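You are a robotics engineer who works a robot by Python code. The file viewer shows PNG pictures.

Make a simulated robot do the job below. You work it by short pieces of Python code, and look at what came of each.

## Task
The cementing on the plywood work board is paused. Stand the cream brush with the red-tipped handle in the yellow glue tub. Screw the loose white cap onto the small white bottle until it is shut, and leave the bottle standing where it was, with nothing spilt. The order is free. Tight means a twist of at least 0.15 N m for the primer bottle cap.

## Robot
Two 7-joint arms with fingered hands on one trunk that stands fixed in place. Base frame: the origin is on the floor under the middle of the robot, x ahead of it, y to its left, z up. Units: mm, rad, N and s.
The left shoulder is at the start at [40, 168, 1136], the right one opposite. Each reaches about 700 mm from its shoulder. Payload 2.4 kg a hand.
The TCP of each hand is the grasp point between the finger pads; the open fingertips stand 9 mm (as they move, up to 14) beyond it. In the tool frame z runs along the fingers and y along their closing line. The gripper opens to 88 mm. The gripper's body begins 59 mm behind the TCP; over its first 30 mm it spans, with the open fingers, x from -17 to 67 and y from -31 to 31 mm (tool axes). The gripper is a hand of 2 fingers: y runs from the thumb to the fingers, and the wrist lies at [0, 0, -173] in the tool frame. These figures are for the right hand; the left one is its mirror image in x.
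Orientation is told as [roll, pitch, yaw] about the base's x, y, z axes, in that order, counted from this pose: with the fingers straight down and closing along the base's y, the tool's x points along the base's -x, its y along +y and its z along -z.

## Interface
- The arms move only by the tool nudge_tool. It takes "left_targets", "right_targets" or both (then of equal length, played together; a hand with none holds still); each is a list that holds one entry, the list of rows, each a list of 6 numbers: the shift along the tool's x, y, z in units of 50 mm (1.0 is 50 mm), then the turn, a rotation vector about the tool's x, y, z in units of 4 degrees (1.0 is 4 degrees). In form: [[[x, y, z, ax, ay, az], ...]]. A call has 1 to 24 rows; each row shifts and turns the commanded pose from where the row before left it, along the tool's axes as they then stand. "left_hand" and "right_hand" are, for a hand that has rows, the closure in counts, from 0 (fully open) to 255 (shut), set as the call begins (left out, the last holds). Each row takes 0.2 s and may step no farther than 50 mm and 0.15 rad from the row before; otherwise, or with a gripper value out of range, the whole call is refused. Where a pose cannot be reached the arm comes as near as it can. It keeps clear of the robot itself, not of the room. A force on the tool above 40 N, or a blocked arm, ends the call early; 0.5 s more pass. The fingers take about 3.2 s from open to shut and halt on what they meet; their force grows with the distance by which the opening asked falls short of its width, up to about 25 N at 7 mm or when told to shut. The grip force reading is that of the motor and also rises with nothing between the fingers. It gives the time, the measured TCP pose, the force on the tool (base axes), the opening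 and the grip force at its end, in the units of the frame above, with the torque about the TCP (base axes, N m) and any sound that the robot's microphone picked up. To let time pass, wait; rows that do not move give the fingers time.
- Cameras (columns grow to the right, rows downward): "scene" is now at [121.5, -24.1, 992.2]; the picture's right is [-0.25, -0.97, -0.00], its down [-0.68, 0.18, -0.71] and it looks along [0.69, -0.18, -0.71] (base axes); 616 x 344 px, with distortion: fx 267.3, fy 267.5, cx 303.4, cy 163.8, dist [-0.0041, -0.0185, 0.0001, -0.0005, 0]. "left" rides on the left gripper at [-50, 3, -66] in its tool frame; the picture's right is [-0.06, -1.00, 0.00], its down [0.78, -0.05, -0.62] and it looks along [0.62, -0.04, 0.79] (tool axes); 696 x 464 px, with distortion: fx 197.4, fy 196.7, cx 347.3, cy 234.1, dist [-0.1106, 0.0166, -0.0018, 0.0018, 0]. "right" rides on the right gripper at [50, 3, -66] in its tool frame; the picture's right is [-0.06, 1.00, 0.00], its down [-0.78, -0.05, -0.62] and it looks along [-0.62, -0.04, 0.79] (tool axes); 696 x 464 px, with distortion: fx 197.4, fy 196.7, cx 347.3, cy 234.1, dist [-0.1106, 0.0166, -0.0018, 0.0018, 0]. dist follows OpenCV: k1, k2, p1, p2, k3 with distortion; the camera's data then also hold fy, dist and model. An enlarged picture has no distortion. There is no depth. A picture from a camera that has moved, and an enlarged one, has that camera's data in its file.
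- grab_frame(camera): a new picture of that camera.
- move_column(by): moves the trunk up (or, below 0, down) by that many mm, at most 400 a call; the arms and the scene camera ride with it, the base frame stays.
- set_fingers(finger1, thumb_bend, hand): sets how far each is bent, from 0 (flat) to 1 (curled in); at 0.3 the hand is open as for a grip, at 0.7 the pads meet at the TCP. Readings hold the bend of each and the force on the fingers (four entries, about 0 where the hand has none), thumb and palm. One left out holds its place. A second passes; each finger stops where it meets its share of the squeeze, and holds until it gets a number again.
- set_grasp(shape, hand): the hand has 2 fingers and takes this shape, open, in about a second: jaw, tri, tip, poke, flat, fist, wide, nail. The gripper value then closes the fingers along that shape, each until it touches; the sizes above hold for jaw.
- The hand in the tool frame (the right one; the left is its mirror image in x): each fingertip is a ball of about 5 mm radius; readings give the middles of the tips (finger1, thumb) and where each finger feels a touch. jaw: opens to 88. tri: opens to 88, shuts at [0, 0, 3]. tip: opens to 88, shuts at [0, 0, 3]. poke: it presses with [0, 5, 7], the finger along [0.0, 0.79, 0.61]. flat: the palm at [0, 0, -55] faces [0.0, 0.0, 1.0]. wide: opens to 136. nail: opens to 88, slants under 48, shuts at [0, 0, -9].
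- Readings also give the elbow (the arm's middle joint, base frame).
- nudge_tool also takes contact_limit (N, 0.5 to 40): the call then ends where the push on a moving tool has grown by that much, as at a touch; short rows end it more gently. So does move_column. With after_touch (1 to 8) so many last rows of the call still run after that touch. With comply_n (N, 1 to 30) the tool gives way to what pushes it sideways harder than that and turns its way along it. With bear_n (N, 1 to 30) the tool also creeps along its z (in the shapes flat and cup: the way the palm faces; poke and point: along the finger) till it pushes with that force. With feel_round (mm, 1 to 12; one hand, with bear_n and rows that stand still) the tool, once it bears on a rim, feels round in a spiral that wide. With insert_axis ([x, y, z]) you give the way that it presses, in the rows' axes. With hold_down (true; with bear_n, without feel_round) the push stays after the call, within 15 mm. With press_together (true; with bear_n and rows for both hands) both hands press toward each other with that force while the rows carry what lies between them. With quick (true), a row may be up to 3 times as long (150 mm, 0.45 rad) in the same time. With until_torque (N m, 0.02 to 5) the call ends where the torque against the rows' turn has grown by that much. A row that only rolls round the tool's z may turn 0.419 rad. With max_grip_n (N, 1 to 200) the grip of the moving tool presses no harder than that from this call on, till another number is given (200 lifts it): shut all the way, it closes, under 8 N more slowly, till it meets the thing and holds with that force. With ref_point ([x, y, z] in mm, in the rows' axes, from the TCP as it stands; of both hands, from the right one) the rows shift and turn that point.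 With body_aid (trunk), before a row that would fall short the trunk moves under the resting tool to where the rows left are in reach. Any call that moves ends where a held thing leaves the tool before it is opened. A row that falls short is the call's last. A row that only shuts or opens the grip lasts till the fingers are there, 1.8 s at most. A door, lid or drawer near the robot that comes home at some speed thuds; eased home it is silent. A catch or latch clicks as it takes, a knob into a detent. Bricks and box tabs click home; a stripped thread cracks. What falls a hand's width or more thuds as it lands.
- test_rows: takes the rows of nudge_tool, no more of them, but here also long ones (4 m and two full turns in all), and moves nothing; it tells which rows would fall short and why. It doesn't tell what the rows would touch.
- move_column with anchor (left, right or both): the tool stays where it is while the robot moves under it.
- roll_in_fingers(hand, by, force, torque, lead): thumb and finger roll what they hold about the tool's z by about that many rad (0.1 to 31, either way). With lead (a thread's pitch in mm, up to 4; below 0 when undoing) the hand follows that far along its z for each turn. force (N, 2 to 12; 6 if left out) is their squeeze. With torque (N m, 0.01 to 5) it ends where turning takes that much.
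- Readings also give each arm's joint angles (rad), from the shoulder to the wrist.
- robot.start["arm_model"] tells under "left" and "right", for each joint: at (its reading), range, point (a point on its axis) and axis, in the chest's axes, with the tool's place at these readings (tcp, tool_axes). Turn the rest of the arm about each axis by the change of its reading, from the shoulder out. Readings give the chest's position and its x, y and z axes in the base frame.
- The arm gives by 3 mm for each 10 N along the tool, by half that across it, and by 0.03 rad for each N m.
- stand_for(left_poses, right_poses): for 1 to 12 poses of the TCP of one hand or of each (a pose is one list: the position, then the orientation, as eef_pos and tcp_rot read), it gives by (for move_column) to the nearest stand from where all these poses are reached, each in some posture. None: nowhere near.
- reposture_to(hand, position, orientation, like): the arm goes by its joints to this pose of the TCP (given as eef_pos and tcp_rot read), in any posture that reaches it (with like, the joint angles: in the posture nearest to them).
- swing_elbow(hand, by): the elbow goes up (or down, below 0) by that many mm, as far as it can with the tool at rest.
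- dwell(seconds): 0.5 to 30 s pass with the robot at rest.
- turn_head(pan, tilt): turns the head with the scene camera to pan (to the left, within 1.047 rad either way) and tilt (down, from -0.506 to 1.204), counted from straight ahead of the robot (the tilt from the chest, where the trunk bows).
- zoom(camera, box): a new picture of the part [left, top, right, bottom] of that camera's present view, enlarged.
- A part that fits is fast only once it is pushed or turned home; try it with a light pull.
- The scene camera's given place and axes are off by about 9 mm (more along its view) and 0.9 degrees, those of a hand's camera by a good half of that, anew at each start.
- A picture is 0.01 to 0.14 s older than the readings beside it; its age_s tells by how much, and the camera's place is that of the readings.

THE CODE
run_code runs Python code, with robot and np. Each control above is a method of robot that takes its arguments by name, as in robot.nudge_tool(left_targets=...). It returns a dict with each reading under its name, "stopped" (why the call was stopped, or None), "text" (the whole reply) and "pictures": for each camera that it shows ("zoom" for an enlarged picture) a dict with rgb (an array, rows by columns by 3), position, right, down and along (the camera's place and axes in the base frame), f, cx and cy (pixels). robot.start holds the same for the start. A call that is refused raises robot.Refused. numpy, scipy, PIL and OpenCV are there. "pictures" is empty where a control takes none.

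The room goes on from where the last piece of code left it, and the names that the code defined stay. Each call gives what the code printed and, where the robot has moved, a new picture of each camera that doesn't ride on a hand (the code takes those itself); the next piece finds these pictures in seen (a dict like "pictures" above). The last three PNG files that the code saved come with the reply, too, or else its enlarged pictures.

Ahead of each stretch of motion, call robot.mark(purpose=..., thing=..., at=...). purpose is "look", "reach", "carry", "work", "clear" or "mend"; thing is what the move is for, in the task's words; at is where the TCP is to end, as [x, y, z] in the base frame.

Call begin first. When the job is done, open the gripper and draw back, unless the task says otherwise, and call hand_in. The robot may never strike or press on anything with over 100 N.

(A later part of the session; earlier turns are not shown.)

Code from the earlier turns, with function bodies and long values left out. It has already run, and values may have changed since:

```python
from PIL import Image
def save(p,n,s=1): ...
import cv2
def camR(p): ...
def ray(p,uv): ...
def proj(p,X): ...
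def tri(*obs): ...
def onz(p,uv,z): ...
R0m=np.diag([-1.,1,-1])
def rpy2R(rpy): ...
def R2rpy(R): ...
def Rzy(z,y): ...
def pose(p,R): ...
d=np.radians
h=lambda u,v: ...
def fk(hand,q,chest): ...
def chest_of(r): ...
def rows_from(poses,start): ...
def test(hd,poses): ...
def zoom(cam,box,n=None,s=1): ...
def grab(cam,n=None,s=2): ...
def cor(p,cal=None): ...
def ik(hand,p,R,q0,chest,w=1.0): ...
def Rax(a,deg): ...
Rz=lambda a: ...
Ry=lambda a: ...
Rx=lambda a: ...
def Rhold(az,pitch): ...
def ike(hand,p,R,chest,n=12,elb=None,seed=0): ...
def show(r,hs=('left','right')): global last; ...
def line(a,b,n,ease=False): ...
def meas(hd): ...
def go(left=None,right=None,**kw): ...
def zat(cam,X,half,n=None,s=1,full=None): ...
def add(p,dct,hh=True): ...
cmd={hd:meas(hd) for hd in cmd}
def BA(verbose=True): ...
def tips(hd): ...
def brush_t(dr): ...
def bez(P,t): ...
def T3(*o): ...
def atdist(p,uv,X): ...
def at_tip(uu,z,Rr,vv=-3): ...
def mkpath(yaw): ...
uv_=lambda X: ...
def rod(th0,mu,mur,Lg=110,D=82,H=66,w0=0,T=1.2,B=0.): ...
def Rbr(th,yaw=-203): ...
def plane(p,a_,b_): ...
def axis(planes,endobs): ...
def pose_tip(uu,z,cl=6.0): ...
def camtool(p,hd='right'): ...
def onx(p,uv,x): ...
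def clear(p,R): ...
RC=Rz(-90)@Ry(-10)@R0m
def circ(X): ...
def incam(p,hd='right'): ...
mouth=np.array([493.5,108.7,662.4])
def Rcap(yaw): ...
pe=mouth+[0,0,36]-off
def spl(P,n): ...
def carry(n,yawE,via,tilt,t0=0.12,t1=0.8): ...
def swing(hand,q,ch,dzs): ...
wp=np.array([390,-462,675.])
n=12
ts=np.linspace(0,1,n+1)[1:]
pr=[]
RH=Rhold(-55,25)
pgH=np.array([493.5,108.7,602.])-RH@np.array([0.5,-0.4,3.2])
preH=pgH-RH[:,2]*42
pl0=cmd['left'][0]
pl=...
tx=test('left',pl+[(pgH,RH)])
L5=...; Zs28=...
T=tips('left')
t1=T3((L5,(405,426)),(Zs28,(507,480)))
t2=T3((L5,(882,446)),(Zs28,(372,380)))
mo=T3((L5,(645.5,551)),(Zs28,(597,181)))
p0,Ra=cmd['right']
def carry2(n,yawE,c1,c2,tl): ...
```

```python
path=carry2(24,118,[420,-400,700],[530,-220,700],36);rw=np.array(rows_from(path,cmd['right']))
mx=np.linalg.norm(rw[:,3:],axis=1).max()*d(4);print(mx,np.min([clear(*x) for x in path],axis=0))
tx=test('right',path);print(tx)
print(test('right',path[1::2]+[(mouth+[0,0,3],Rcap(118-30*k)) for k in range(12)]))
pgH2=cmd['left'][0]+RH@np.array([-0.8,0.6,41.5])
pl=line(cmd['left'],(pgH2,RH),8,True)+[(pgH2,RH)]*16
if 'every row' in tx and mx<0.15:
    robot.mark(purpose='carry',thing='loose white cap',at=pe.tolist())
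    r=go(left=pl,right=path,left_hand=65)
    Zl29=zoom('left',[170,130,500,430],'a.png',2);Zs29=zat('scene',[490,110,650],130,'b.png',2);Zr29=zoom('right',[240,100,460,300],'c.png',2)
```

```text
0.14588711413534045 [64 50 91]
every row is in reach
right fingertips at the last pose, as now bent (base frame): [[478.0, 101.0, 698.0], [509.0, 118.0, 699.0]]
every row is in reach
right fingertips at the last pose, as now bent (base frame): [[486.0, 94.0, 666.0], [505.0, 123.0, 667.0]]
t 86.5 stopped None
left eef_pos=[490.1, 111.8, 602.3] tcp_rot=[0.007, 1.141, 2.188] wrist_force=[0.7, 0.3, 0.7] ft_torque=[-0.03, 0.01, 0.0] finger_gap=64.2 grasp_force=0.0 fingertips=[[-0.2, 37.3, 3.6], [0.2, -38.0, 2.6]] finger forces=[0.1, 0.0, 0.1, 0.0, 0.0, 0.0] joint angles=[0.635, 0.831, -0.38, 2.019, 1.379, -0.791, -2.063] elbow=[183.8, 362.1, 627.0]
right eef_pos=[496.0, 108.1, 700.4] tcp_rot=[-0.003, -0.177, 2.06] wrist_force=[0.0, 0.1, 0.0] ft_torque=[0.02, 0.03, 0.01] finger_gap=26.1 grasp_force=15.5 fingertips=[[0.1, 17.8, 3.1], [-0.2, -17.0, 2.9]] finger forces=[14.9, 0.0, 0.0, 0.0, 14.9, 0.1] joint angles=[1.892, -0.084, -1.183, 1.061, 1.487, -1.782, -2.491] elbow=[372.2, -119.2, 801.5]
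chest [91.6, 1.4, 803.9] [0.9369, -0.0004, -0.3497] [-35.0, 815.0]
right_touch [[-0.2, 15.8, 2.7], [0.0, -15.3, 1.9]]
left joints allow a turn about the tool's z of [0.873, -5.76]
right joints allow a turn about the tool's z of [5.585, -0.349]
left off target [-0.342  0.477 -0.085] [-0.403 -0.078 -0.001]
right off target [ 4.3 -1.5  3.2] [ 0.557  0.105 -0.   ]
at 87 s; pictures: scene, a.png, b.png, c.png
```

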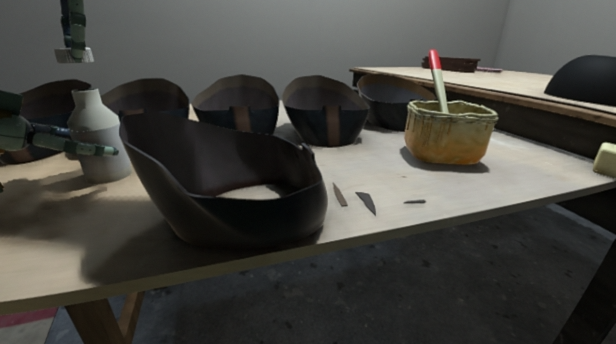

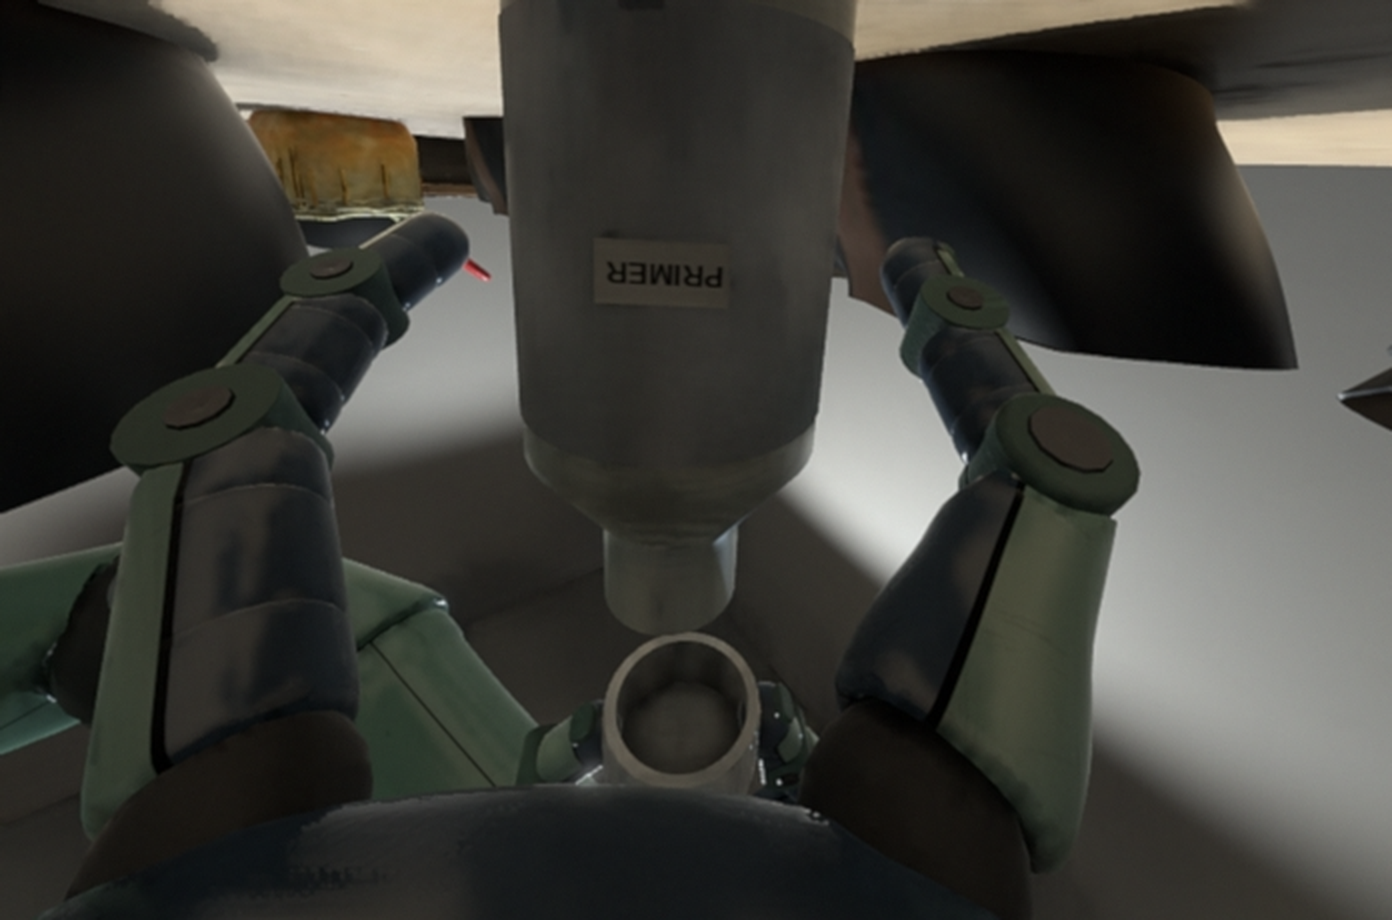

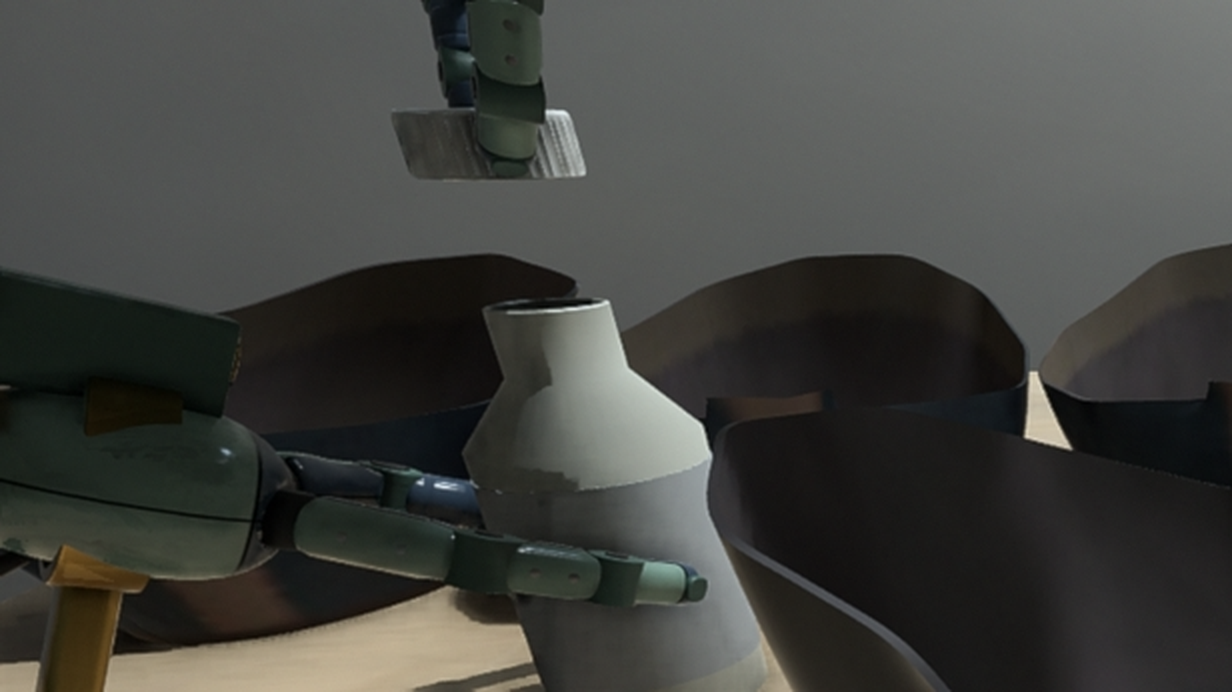

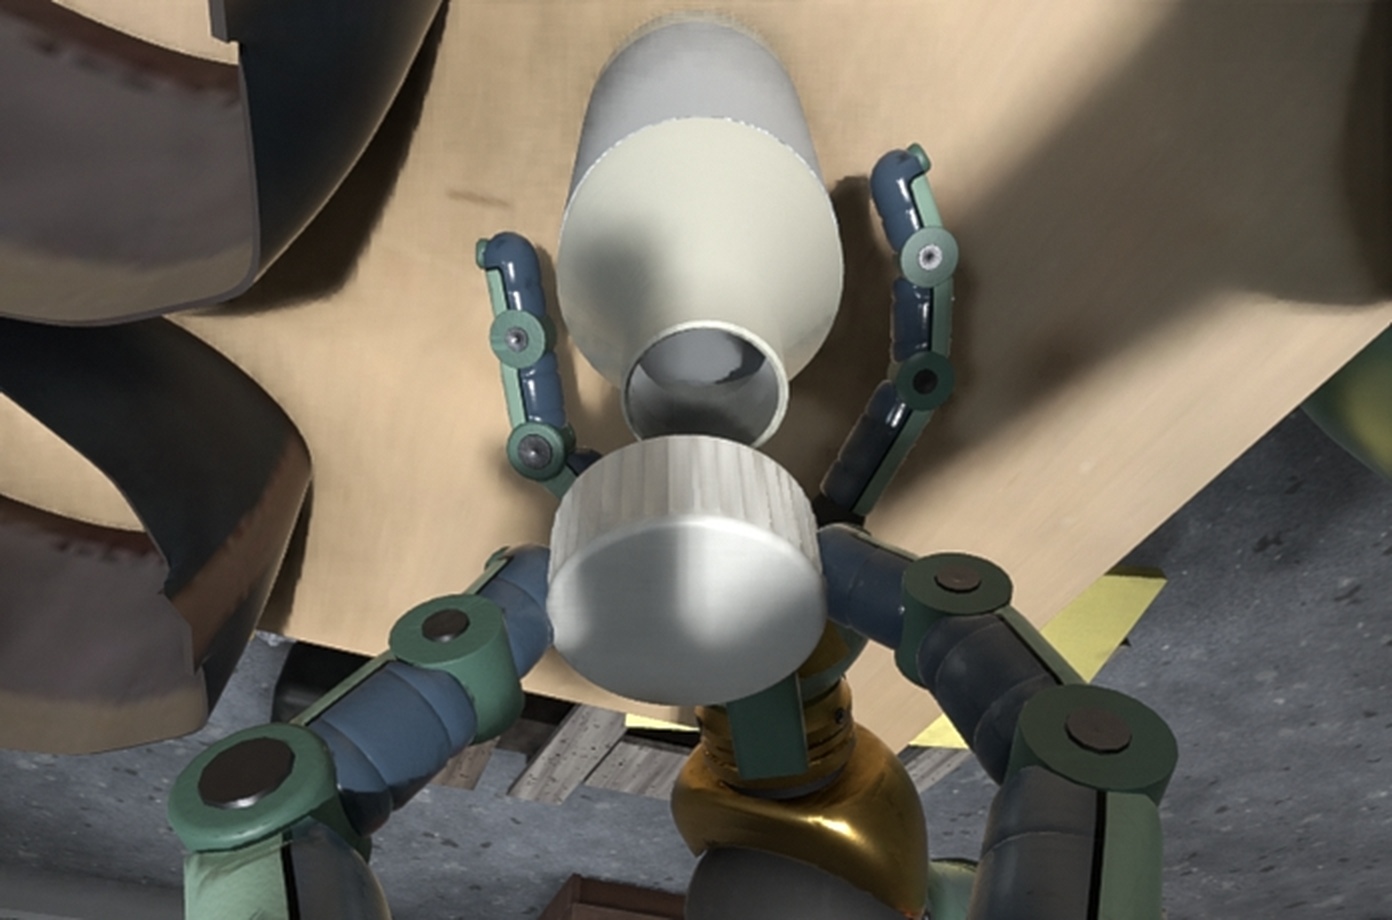

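```python
c29=cor(Zr29);s29=cor(Zs29);l29=cor(Zl29)
mo=tri((c29,h(706,391)),(s29,h(546,305)));print('mouth',mo)
for z in(660,662.4,665):print(z,circ([onz(c29,h(*uv),z) for uv in[(622,398),(790,392),(705,321),(640,441),(765,445)]]))
for z in(619,623,627):print(z,circ([onz(c29,h(*uv),z) for uv in[(703,117),(585,174),(812,172),(567,212),(831,205)]]))
t1=tri((c29,h(895,176)),(l29,h(438,243)),(s29,h(688,580)));t2=tri((c29,h(513,257)),(l29,h(910,266)))
print(t1,t2,tips('left'))
a_,b_=onz(c29,h(895,176),601.5),onz(c29,h(513,257),601.5);print(a_,b_,(a_+b_)/2)
```

```text
mouth (array([491.182, 106.509, 662.663]), array([1.482, 1.482]))
660 (array([490.411, 107.701]), np.float64(12.279334727935757))
662.4 (array([491.133, 106.29 ]), np.float64(12.000733565275254))
665 (array([491.915, 104.761]), np.float64(11.698915639062154))
619 (array([490.384, 108.352]), np.float64(24.97339120539072))
623 (array([491.252, 106.639]), np.float64(24.292824150340333))
627 (array([492.119, 104.926]), np.float64(23.61225709529402))
(array([460.721,  84.494, 601.576]), array([0.336, 1.   , 0.911])) (array([522.212, 130.173, 599.825]), array([1.57, 1.57])) [[461.37   87.791 600.727]
 [522.629 131.589 601.288]]
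[460.928  84.754 601.5  ] [521.49  127.782 601.5  ] [491.209 106.268 601.5  ]
at 87 s; pictures: none, as the robot has not moved
```

```python
robot.mark(purpose='reach',thing='small white bottle',at=pgH2.tolist())
r=go(left=[cmd['left']]*3,left_hand=255,max_grip_n=16)
Zl30=zoom('left',[240,260,420,410],'a.png',2);Zs30=zat('scene',[490,110,672],70,'b.png',2);Zr30=zoom('right',[240,100,460,300],'c.png',2)
```

```text
t 89.3 stopped None
left eef_pos=[490.1, 111.9, 602.2] tcp_rot=[0.007, 1.141, 2.188] wrist_force=[0.1, 0.2, 0.7] ft_torque=[0.04, 0.0, -0.03] finger_gap=38.9 grasp_force=15.3 fingertips=[[0.4, 20.4, 3.6], [0.1, -32.1, 2.1]] finger forces=[16.3, 0.1, 0.0, 0.0, 16.4, 0.0] joint angles=[0.635, 0.831, -0.38, 2.021, 1.379, -0.791, -2.063] elbow=[183.8, 362.1, 627.0]
chest [91.7, 1.4, 803.8] [0.9368, -0.0005, -0.3498] [-35.0, 815.0]
left_mean force [-0.03, -0.06, -0.05]
left_touch [[-0.2, 18.8, 2.9], [0.2, -29.9, 3.2]]
right_mean force [0.09, 0.08, 0.04]
right_touch [[0.1, 16.1, 2.9], [0.4, -15.0, 1.9]]
left joints allow a turn about the tool's z of [0.873, -5.76]
left off target [-0.342  0.577 -0.185] [-0.403 -0.078 -0.001]
at 89 s; pictures: scene, a.png, b.png, c.png
```

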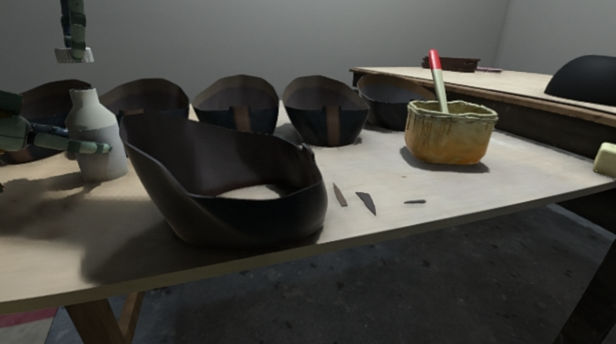

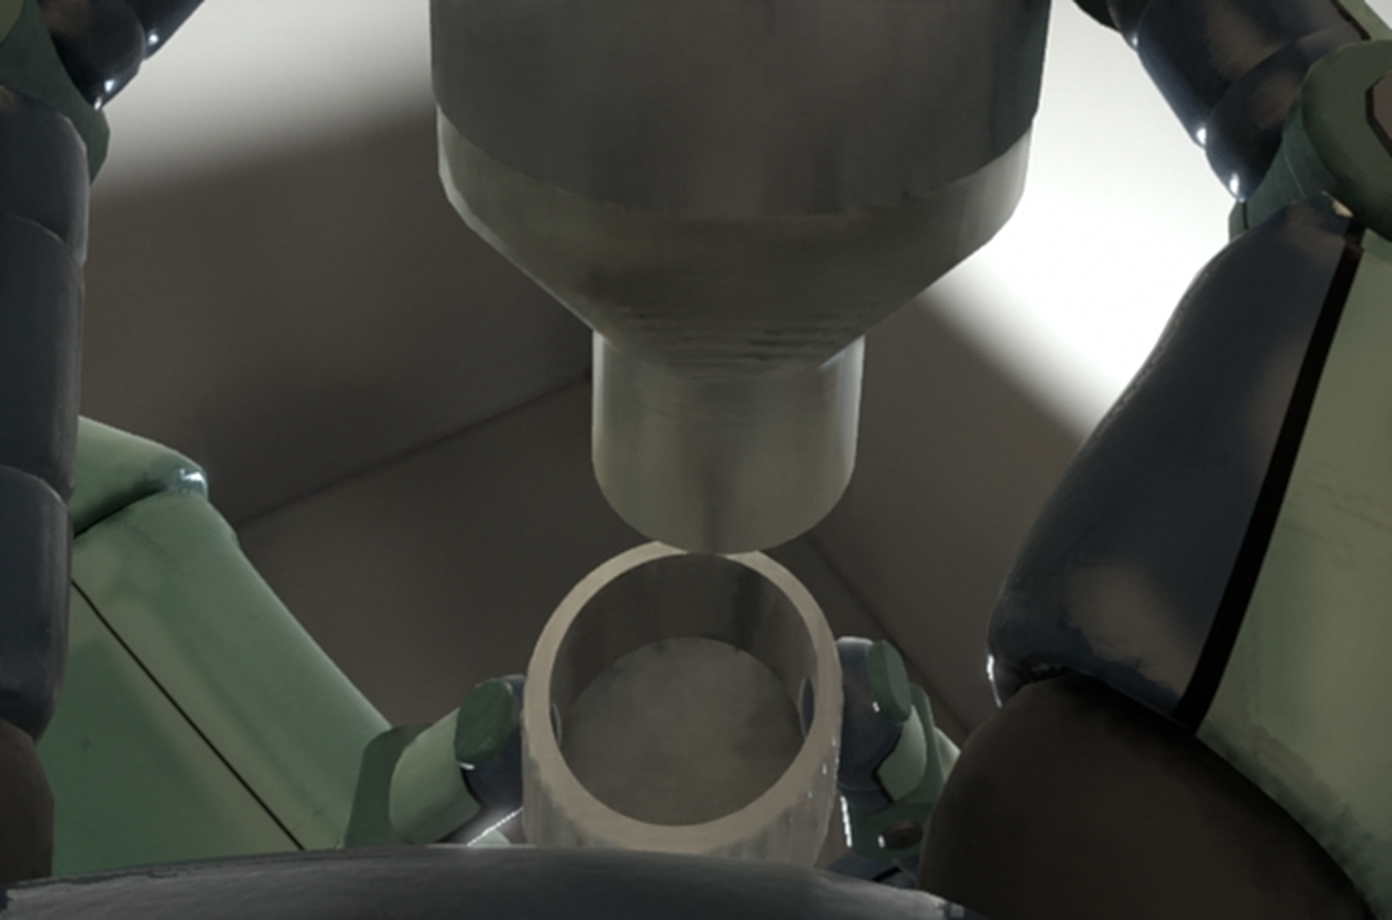

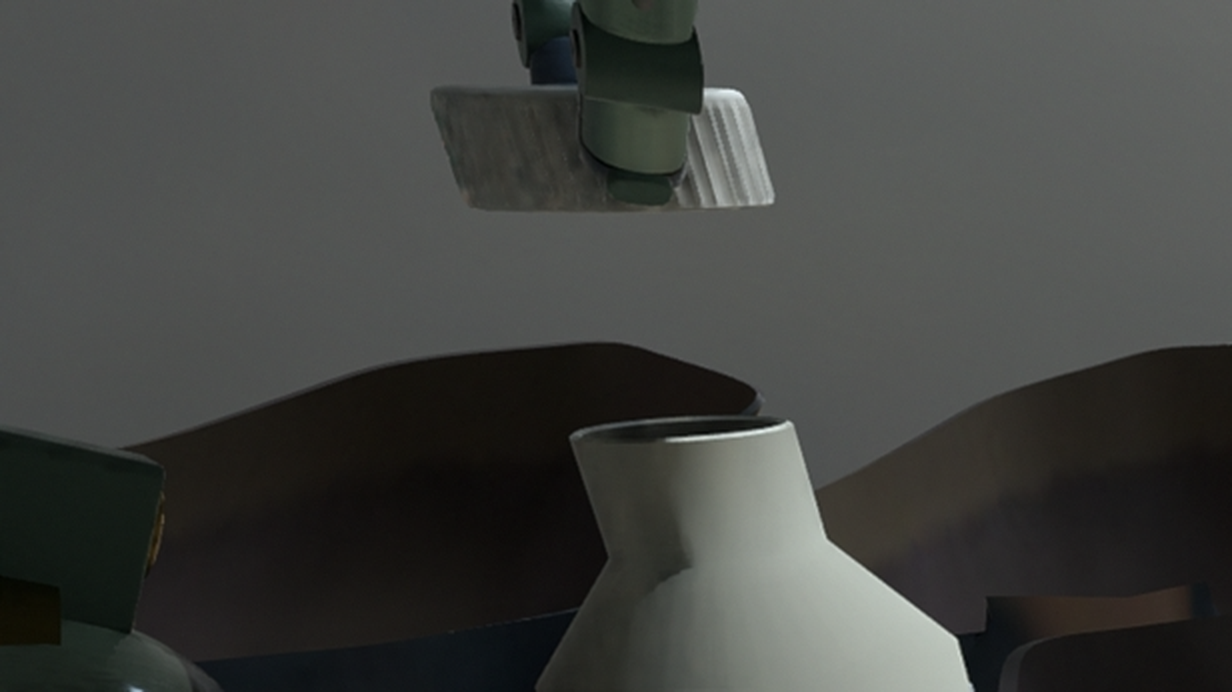

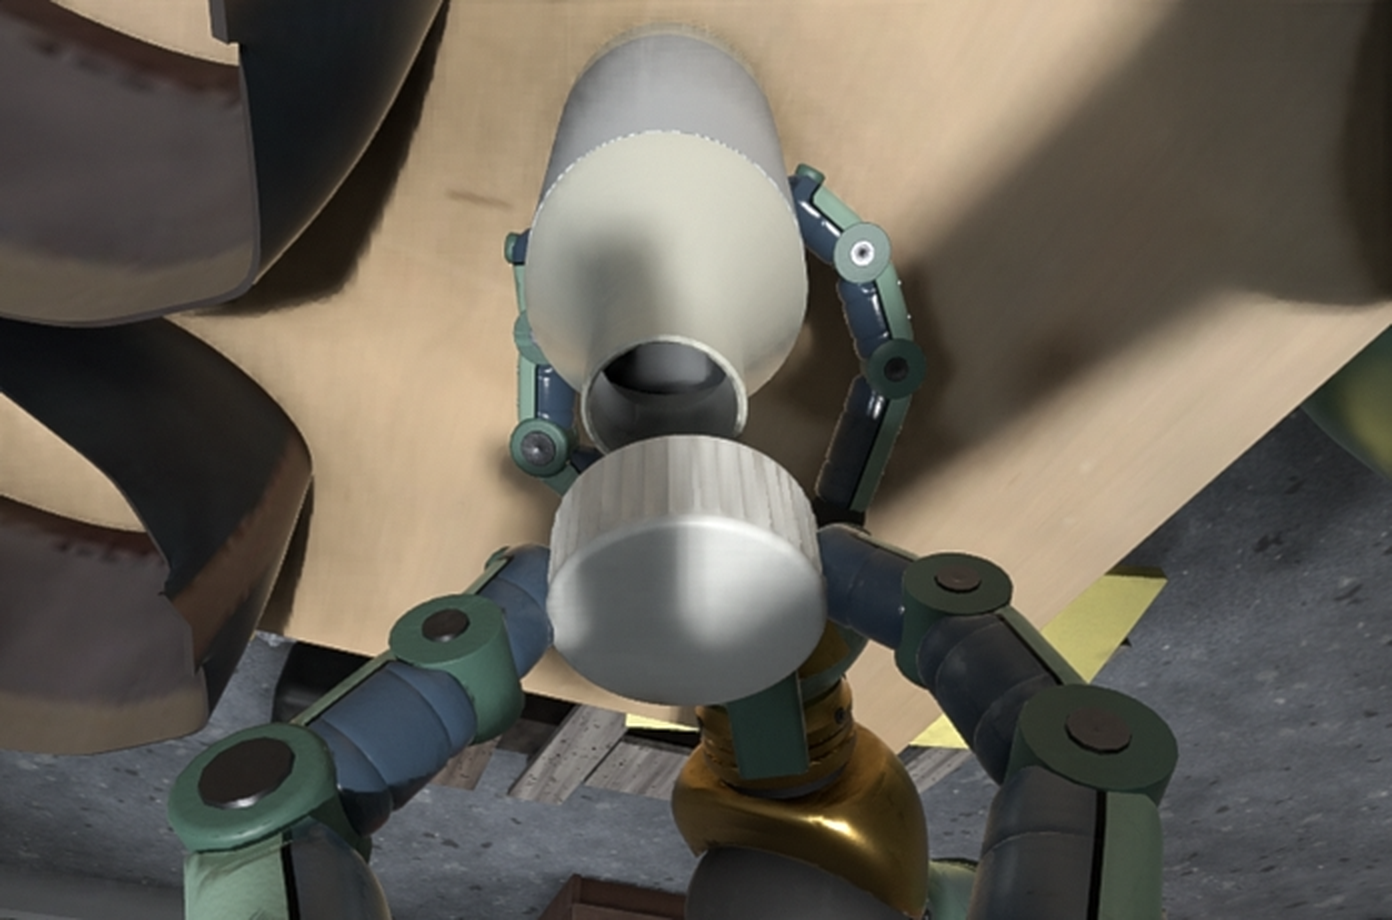

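```python
Zl31=zoom('left',[170,130,500,430]);Zs31=zat('scene',[490,110,650],130);Zs32=zat('scene',[494,110,615],100,'c.png',2)
def blend(p,q,n):
    A=cv2.cvtColor(np.uint8(p['rgb']),cv2.COLOR_RGB2GRAY).astype(float);B=cv2.cvtColor(np.uint8(q['rgb']),cv2.COLOR_RGB2GRAY).astype(float)
    im=np.clip(np.dstack([A,B,B])*1.7,0,255).astype(np.uint8);Image.fromarray(im).resize((im.shape[1]*2,im.shape[0]*2),Image.LANCZOS).save(n)
blend(Zl29,Zl31,'a.png');blend(Zs29,Zs31,'b.png')
```

```text
at 89 s; pictures: c.png, a.png, b.png
```

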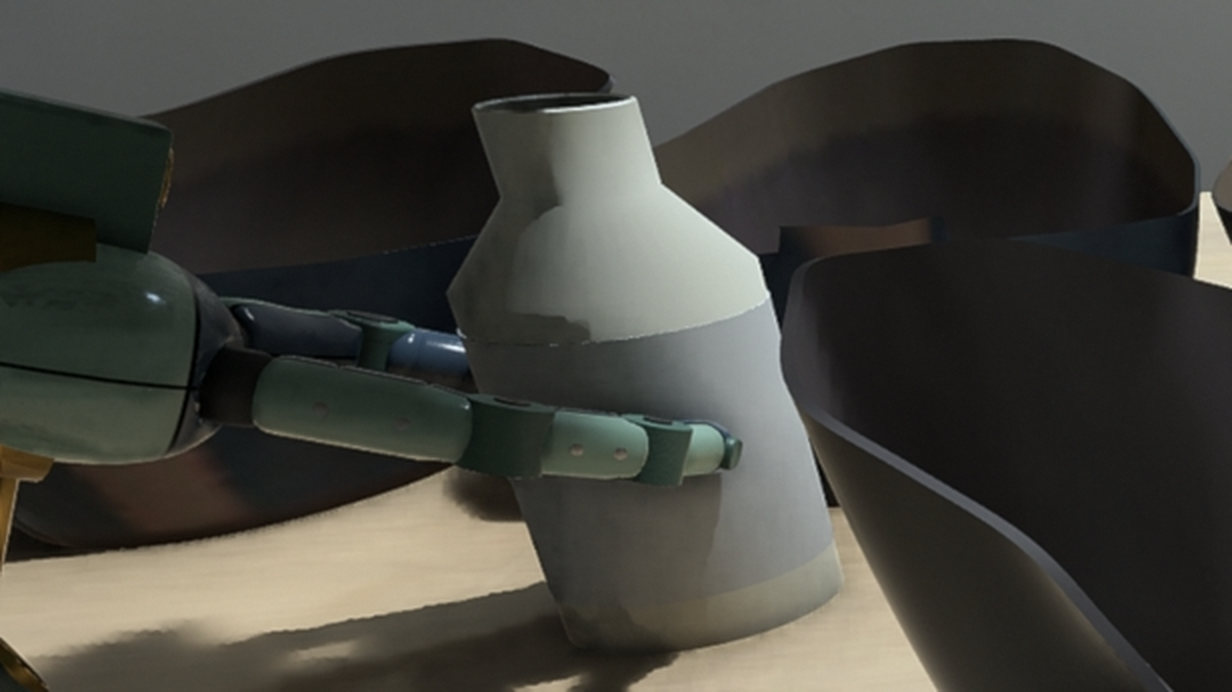

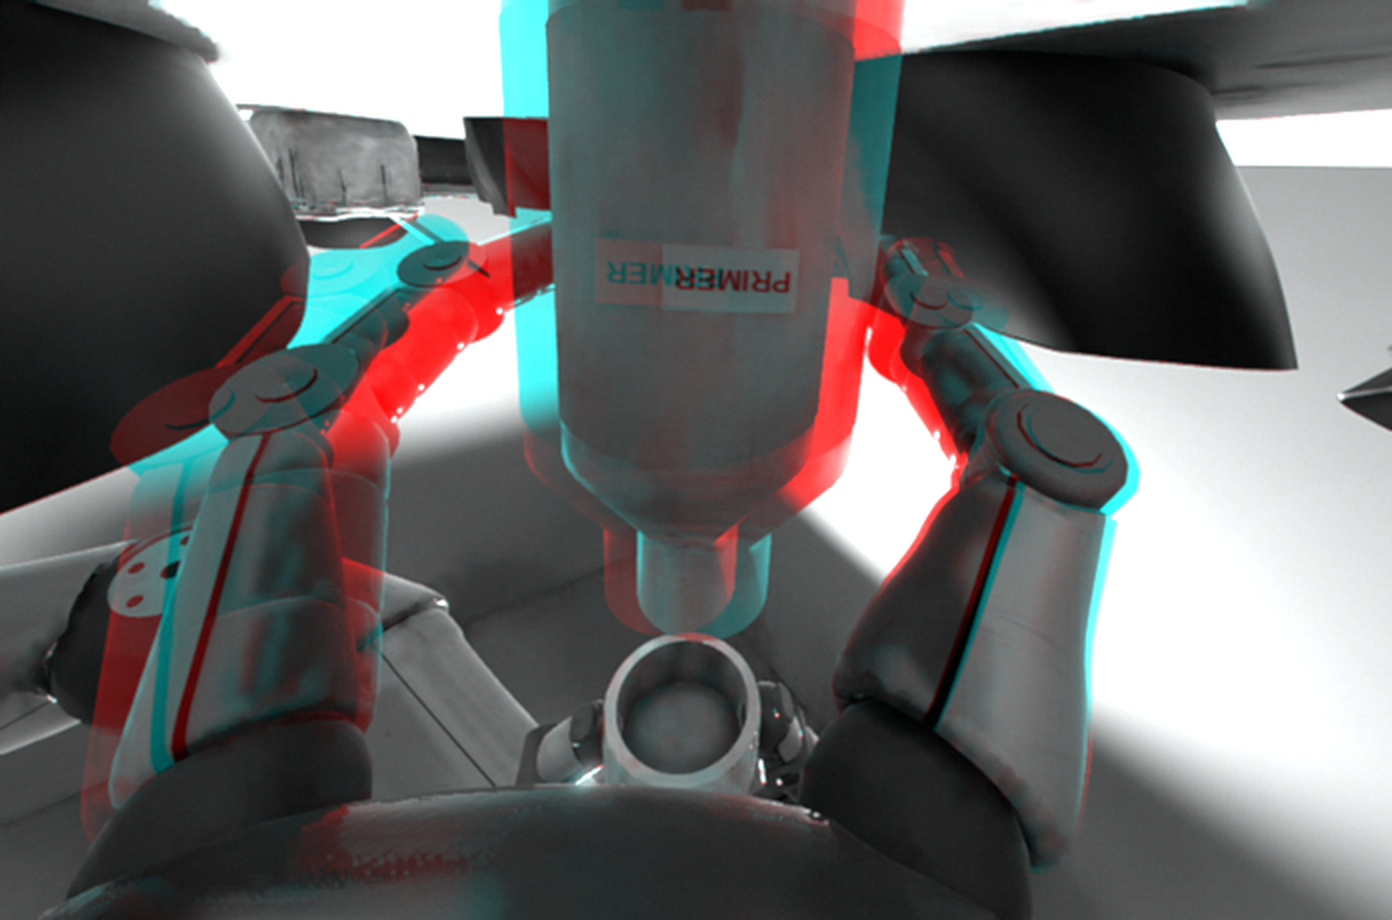

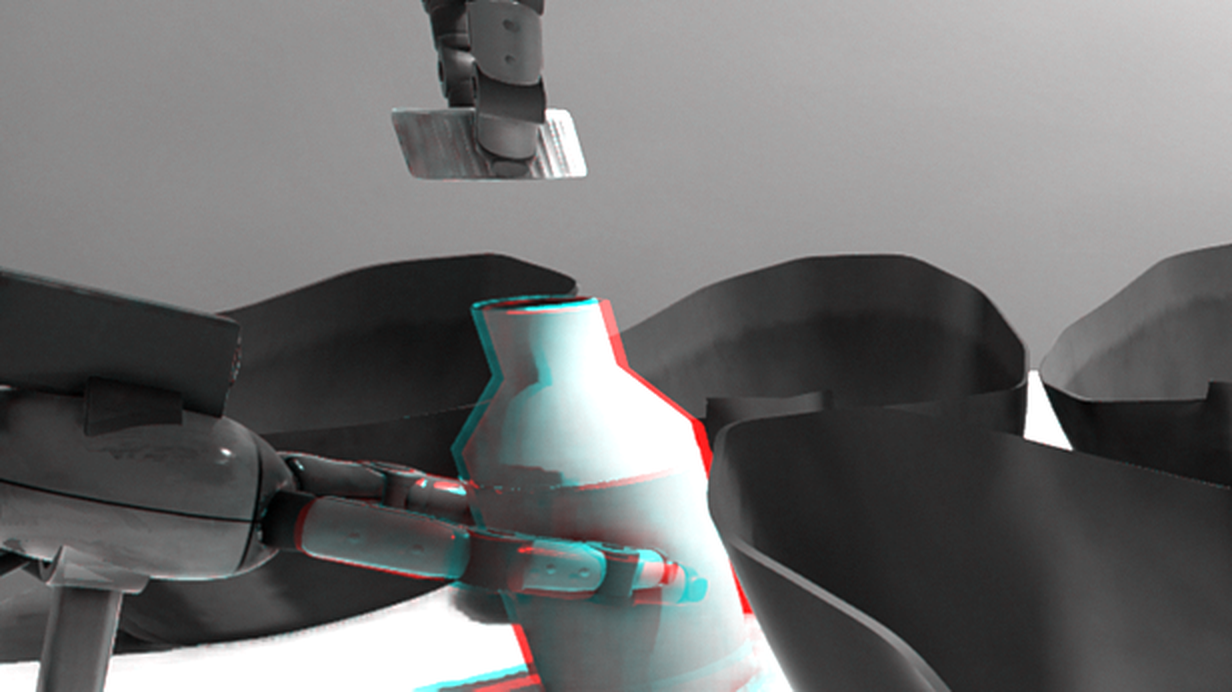

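```python
def midray(p,a_,b_):
    o,d1=ray(cor(p),h(*a_));_,d2=ray(cor(p),h(*b_));dd=d1/np.linalg.norm(d1[:2])+d2/np.linalg.norm(d2[:2]);return o,dd/np.linalg.norm(dd[:2])
def cross2(r1,r2):
    t=np.linalg.solve(np.c_[r1[1][:2],-r2[1][:2]],(r2[0]-r1[0])[:2]);return r1[0]+r1[1]*t[0],(r2[0]+r2[1]*t[1])[2]
M=cross2(midray(Zs30,(570,437),(793,422)),midray(Zl30,(592,455),(856,455)))
C=cross2(midray(Zs30,(467,208),(776,206)),midray(Zl30,(523,710),(842,705)))
print(M,C,M[0]-C[0])
print(tri((cor(Zr30),h(664,404)),(cor(Zs30),h(681,429))))
for a_,b_,X in(((467,208),(776,206),C[0]),((431,89),(742,89),C[0]),((570,437),(793,422),M[0])):
    A_,B_=atdist(Zs30,a_,X),atdist(Zs30,b_,X);print(A_,B_,np.degrees((B_[2]-A_[2])/np.linalg.norm(B_-A_)),np.linalg.norm(B_-A_))
print('inner',[atdist(Zl30,uv,C[0]) for uv in((550,700),(815,695))])
print(circ([onz(cor(Zr30),h(*uv),662.6) for uv in[(582,410),(747,408),(663,335),(597,450),(740,436)]]))
for z in (701,702.5,704):print(z,circ([onz(cor(Zr30),h(*uv),z) for uv in[(547,612),(826,605),(690,704),(686,515)]]))
```

```text
(array([497.008, 112.064, 663.163]), np.float64(667.9036242851075)) (array([494.67 , 109.877, 691.513]), np.float64(700.7655967925791)) [  2.338   2.187 -28.35 ]
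(array([495.896, 110.754, 662.639]), array([1.359, 1.359]))
[488.616 124.308 691.64 ] [500.124  95.209 691.41 ] -0.42039569389331316 31.292510508934644
[488.769 123.963 705.329] [500.092  95.302 705.784] 0.8444110918556974 30.819924882324695
[492.38  123.152 663.096] [501.285 100.835 663.272] 0.4190878938476223 24.028399908657782
inner [array([482.3  , 103.55 , 697.321]), array([505.643, 118.017, 698.379])]
(array([495.891, 110.487]), np.float64(11.992533287701608))
701 (array([492.256, 111.521]), np.float64(16.15060668910807))
702.5 (array([492.95 , 109.992]), np.float64(15.776638943398277))
704 (array([493.644, 108.464]), np.float64(15.402671197685695))
at 89 s; pictures: none, as the robot has not moved
```

```python
Rr=cmd['right'][1];pt=cmd['right'][0]+[2.3,2.1,-25.3]
robot.mark(purpose='carry',thing='loose white cap',at=(pt-[0,0,10]).tolist())
r=go(right=line(cmd['right'],(pt,Rr),6,True))
Zl33=zoom('left',[270,280,410,390],'a.png',2);Zs33=zat('scene',[496,112,664],52,'b.png',2);Zr33=zoom('right',[240,100,460,300],'c.png',2)
```

```text
t 91.0 stopped None
right eef_pos=[497.2, 110.9, 675.0] tcp_rot=[-0.003, -0.176, 2.058] wrist_force=[-0.1, 0.5, -0.7] ft_torque=[0.01, 0.01, -0.01] finger_gap=26.1 grasp_force=15.0 fingertips=[[0.1, 17.8, 3.1], [-0.2, -17.0, 2.9]] finger forces=[14.9, 0.0, 0.0, 0.0, 14.9, 0.1] joint angles=[1.84, -0.082, -1.208, 1.07, 1.452, -1.742, -2.499] elbow=[370.7, -120.0, 783.1]
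chest [91.7, 1.4, 803.9] [0.9368, -0.0005, -0.3497] [-35.0, 815.0]
left_touch [[0.7, 18.1, 2.7], [0.1, -30.1, 3.1]]
right_touch [[0.3, 15.6, 3.3], [-1.1, -15.0, 2.4]]
right joints allow a turn about the tool's z of [5.585, -0.349]
right off target [ 3.2 -0.8  3.1] [ 0.507  0.077 -0.115]
at 91 s; pictures: scene, a.png, b.png, c.png
```

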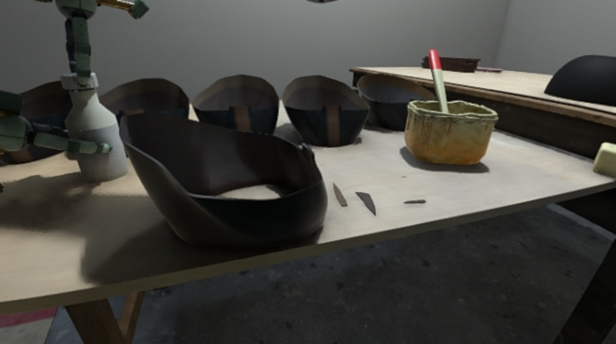

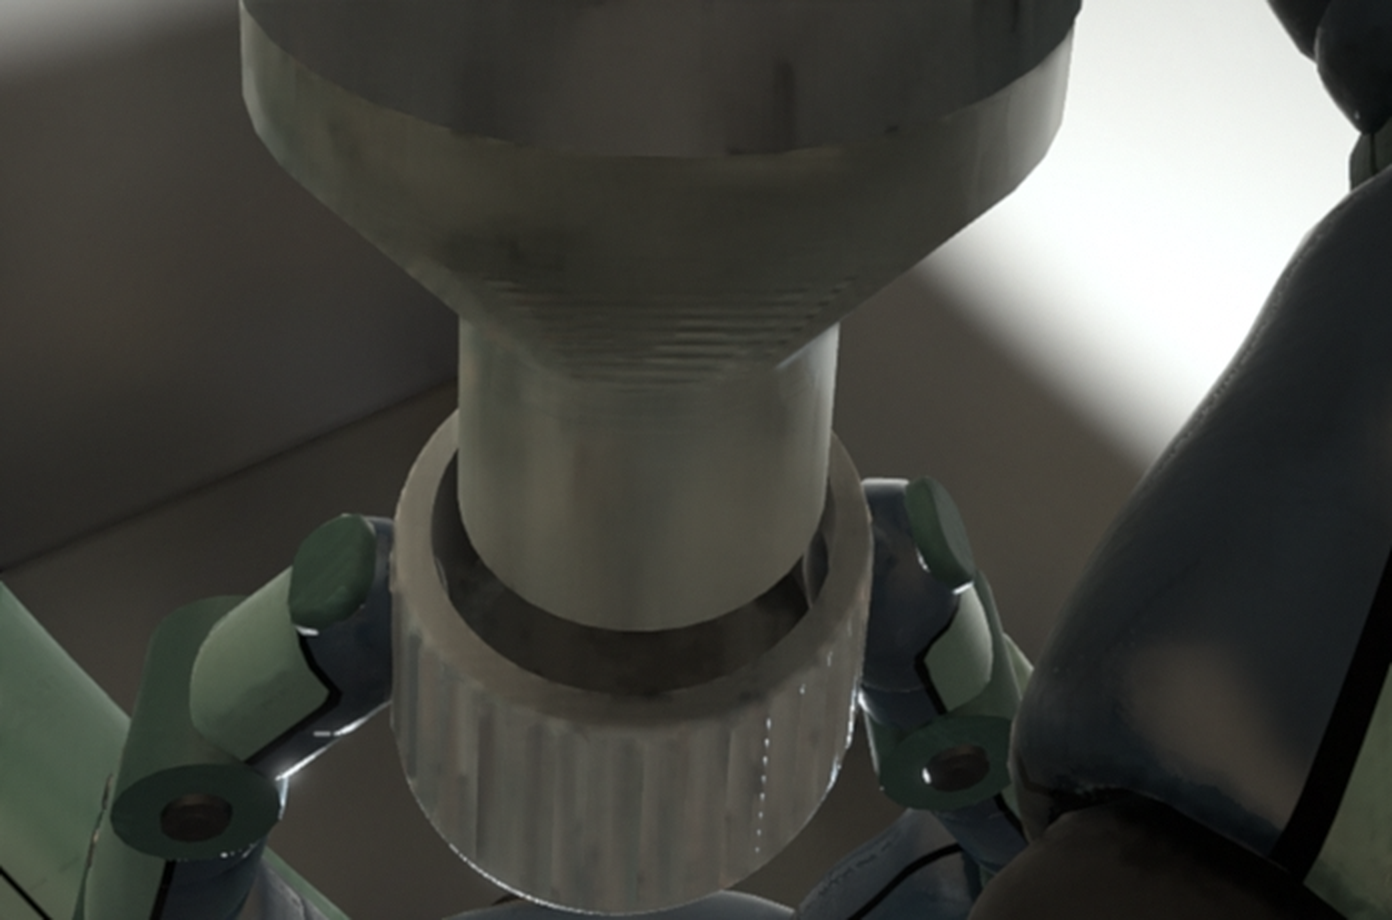

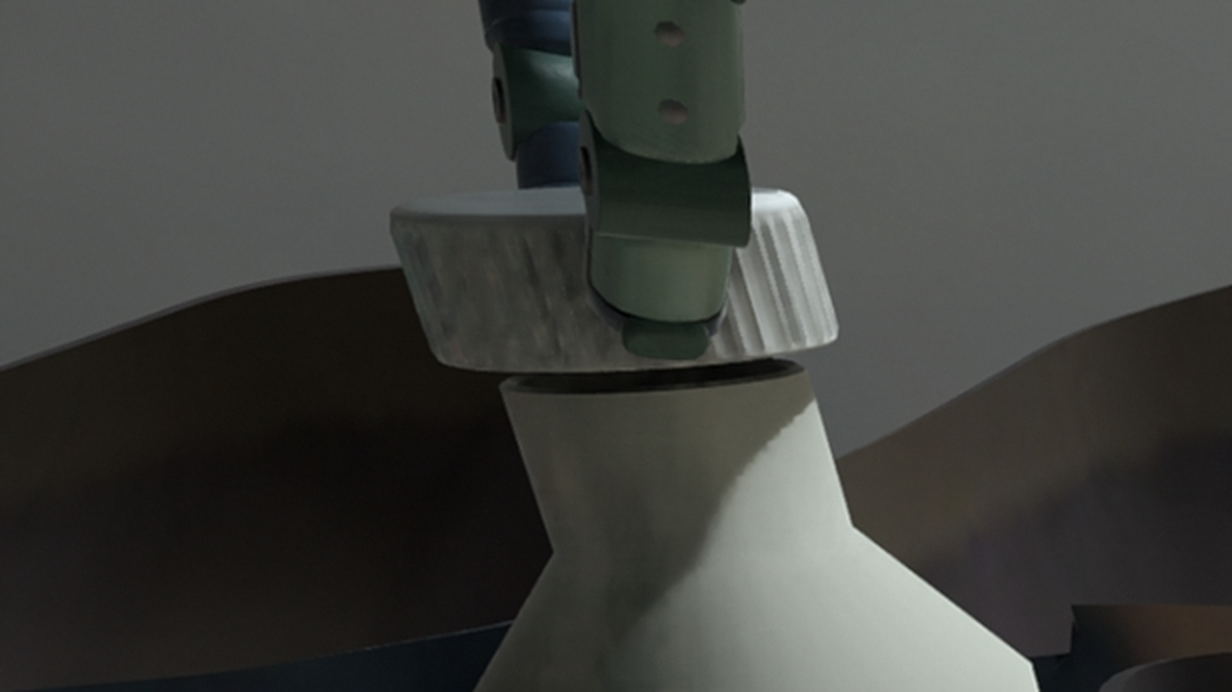

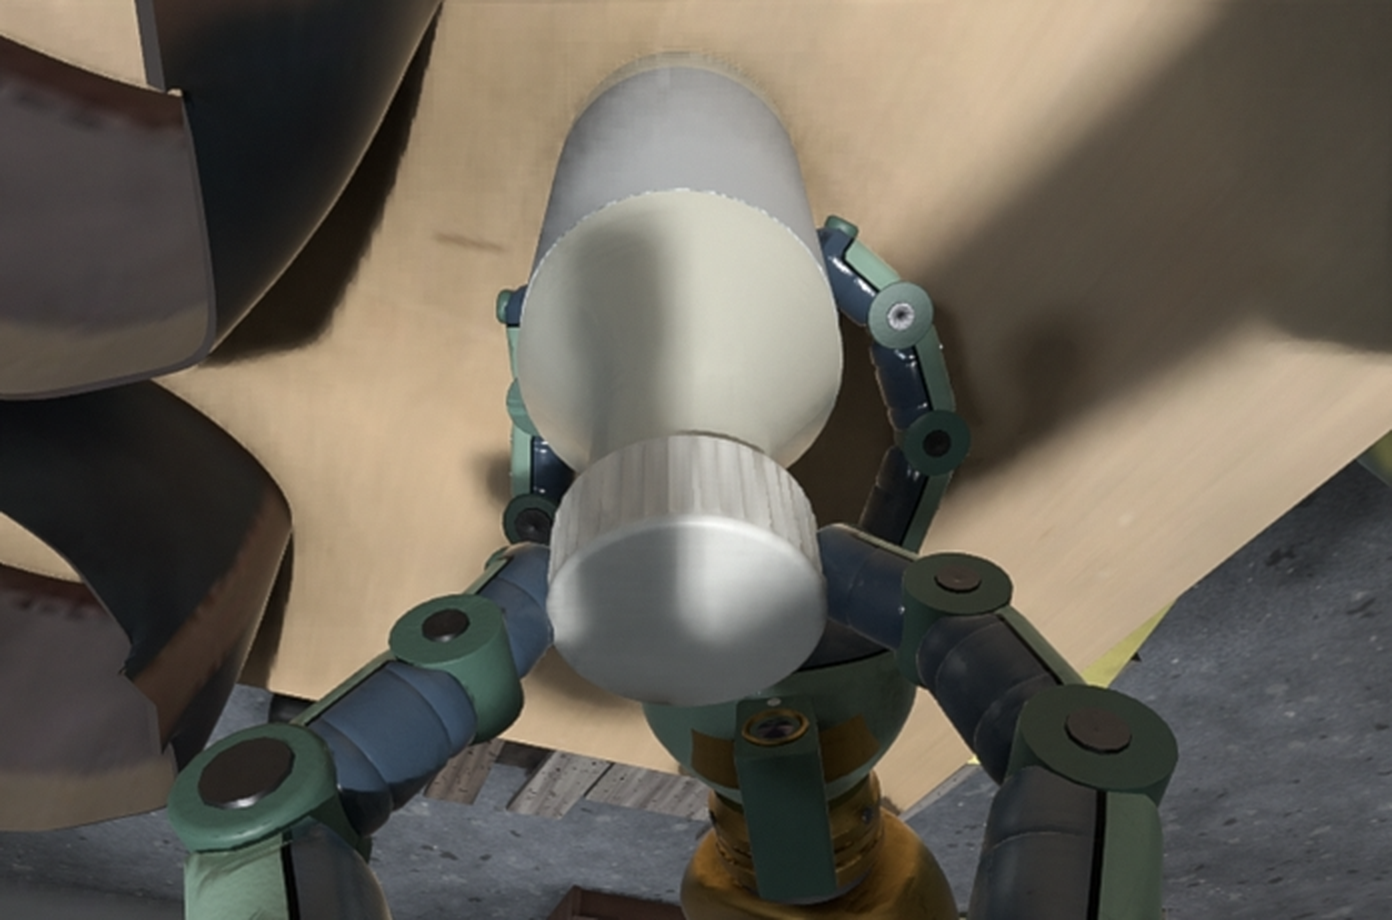

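```python
M=cross2(midray(Zs33,(500,385),(805,368)),midray(Zl33,(459,495),(826,495)))
C=cross2(midray(Zs33,(438,361),(840,337)),midray(Zl33,(393,550),(872,535)))
dl=M[0]-C[0];print(M,C,dl)
p1=cmd['right'][0]+[dl[0],dl[1],-1.0]
zs=np.cumsum([0,0.7]+[0.8]*15)
r=go(right=[(p1-[0,0,z],Rr) for z in zs],contact_limit=2.5)
Zl34=zoom('left',[270,280,410,390],'a.png',2);Zs34=zat('scene',[496,112,664],52,'b.png',2)
```

```text
(array([496.953, 112.156, 662.997]), np.float64(668.1518459876883)) (array([496.374, 112.107, 665.723]), np.float64(671.9082878960731)) [ 0.58   0.049 -2.726]
t 94.9 stopped stopped in row 17 (right hand): the force on the tool changed by as much as was asked; the commanded pose now lies on the row's line, as far along as the tool got
right eef_pos=[497.3, 112.7, 664.9] tcp_rot=[-0.002, -0.176, 2.058] wrist_force=[0.1, -1.7, 1.3] ft_torque=[-0.01, 0.02, -0.02] finger_gap=26.1 grasp_force=15.1 fingertips=[[0.1, 17.8, 3.1], [-0.2, -17.0, 2.9]] finger forces=[15.1, 0.1, 0.1, 0.1, 14.8, 0.0] joint angles=[1.819, -0.082, -1.216, 1.07, 1.438, -1.724, -2.503] elbow=[371.9, -120.1, 784.5]
chest [91.5, 1.4, 803.9] [0.9369, -0.0005, -0.3496] [-34.0, 816.0]
left_touch [[-0.6, 18.1, 3.3], [-0.4, -29.6, 2.7]]
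right_touch [[-0.1, 16.1, 2.8], [0.6, -15.3, 2.0]]
right joints allow a turn about the tool's z of [5.585, -0.349]
stopped in row 17 (right hand) the force on the tool changed by as much as was asked; the commanded pose now lies on the row's line, as far along as the tool got
right off target [2.72  0.951 6.7  ] [ 0.48   0.127 -0.105]
at 95 s; pictures: scene, a.png, b.png
```

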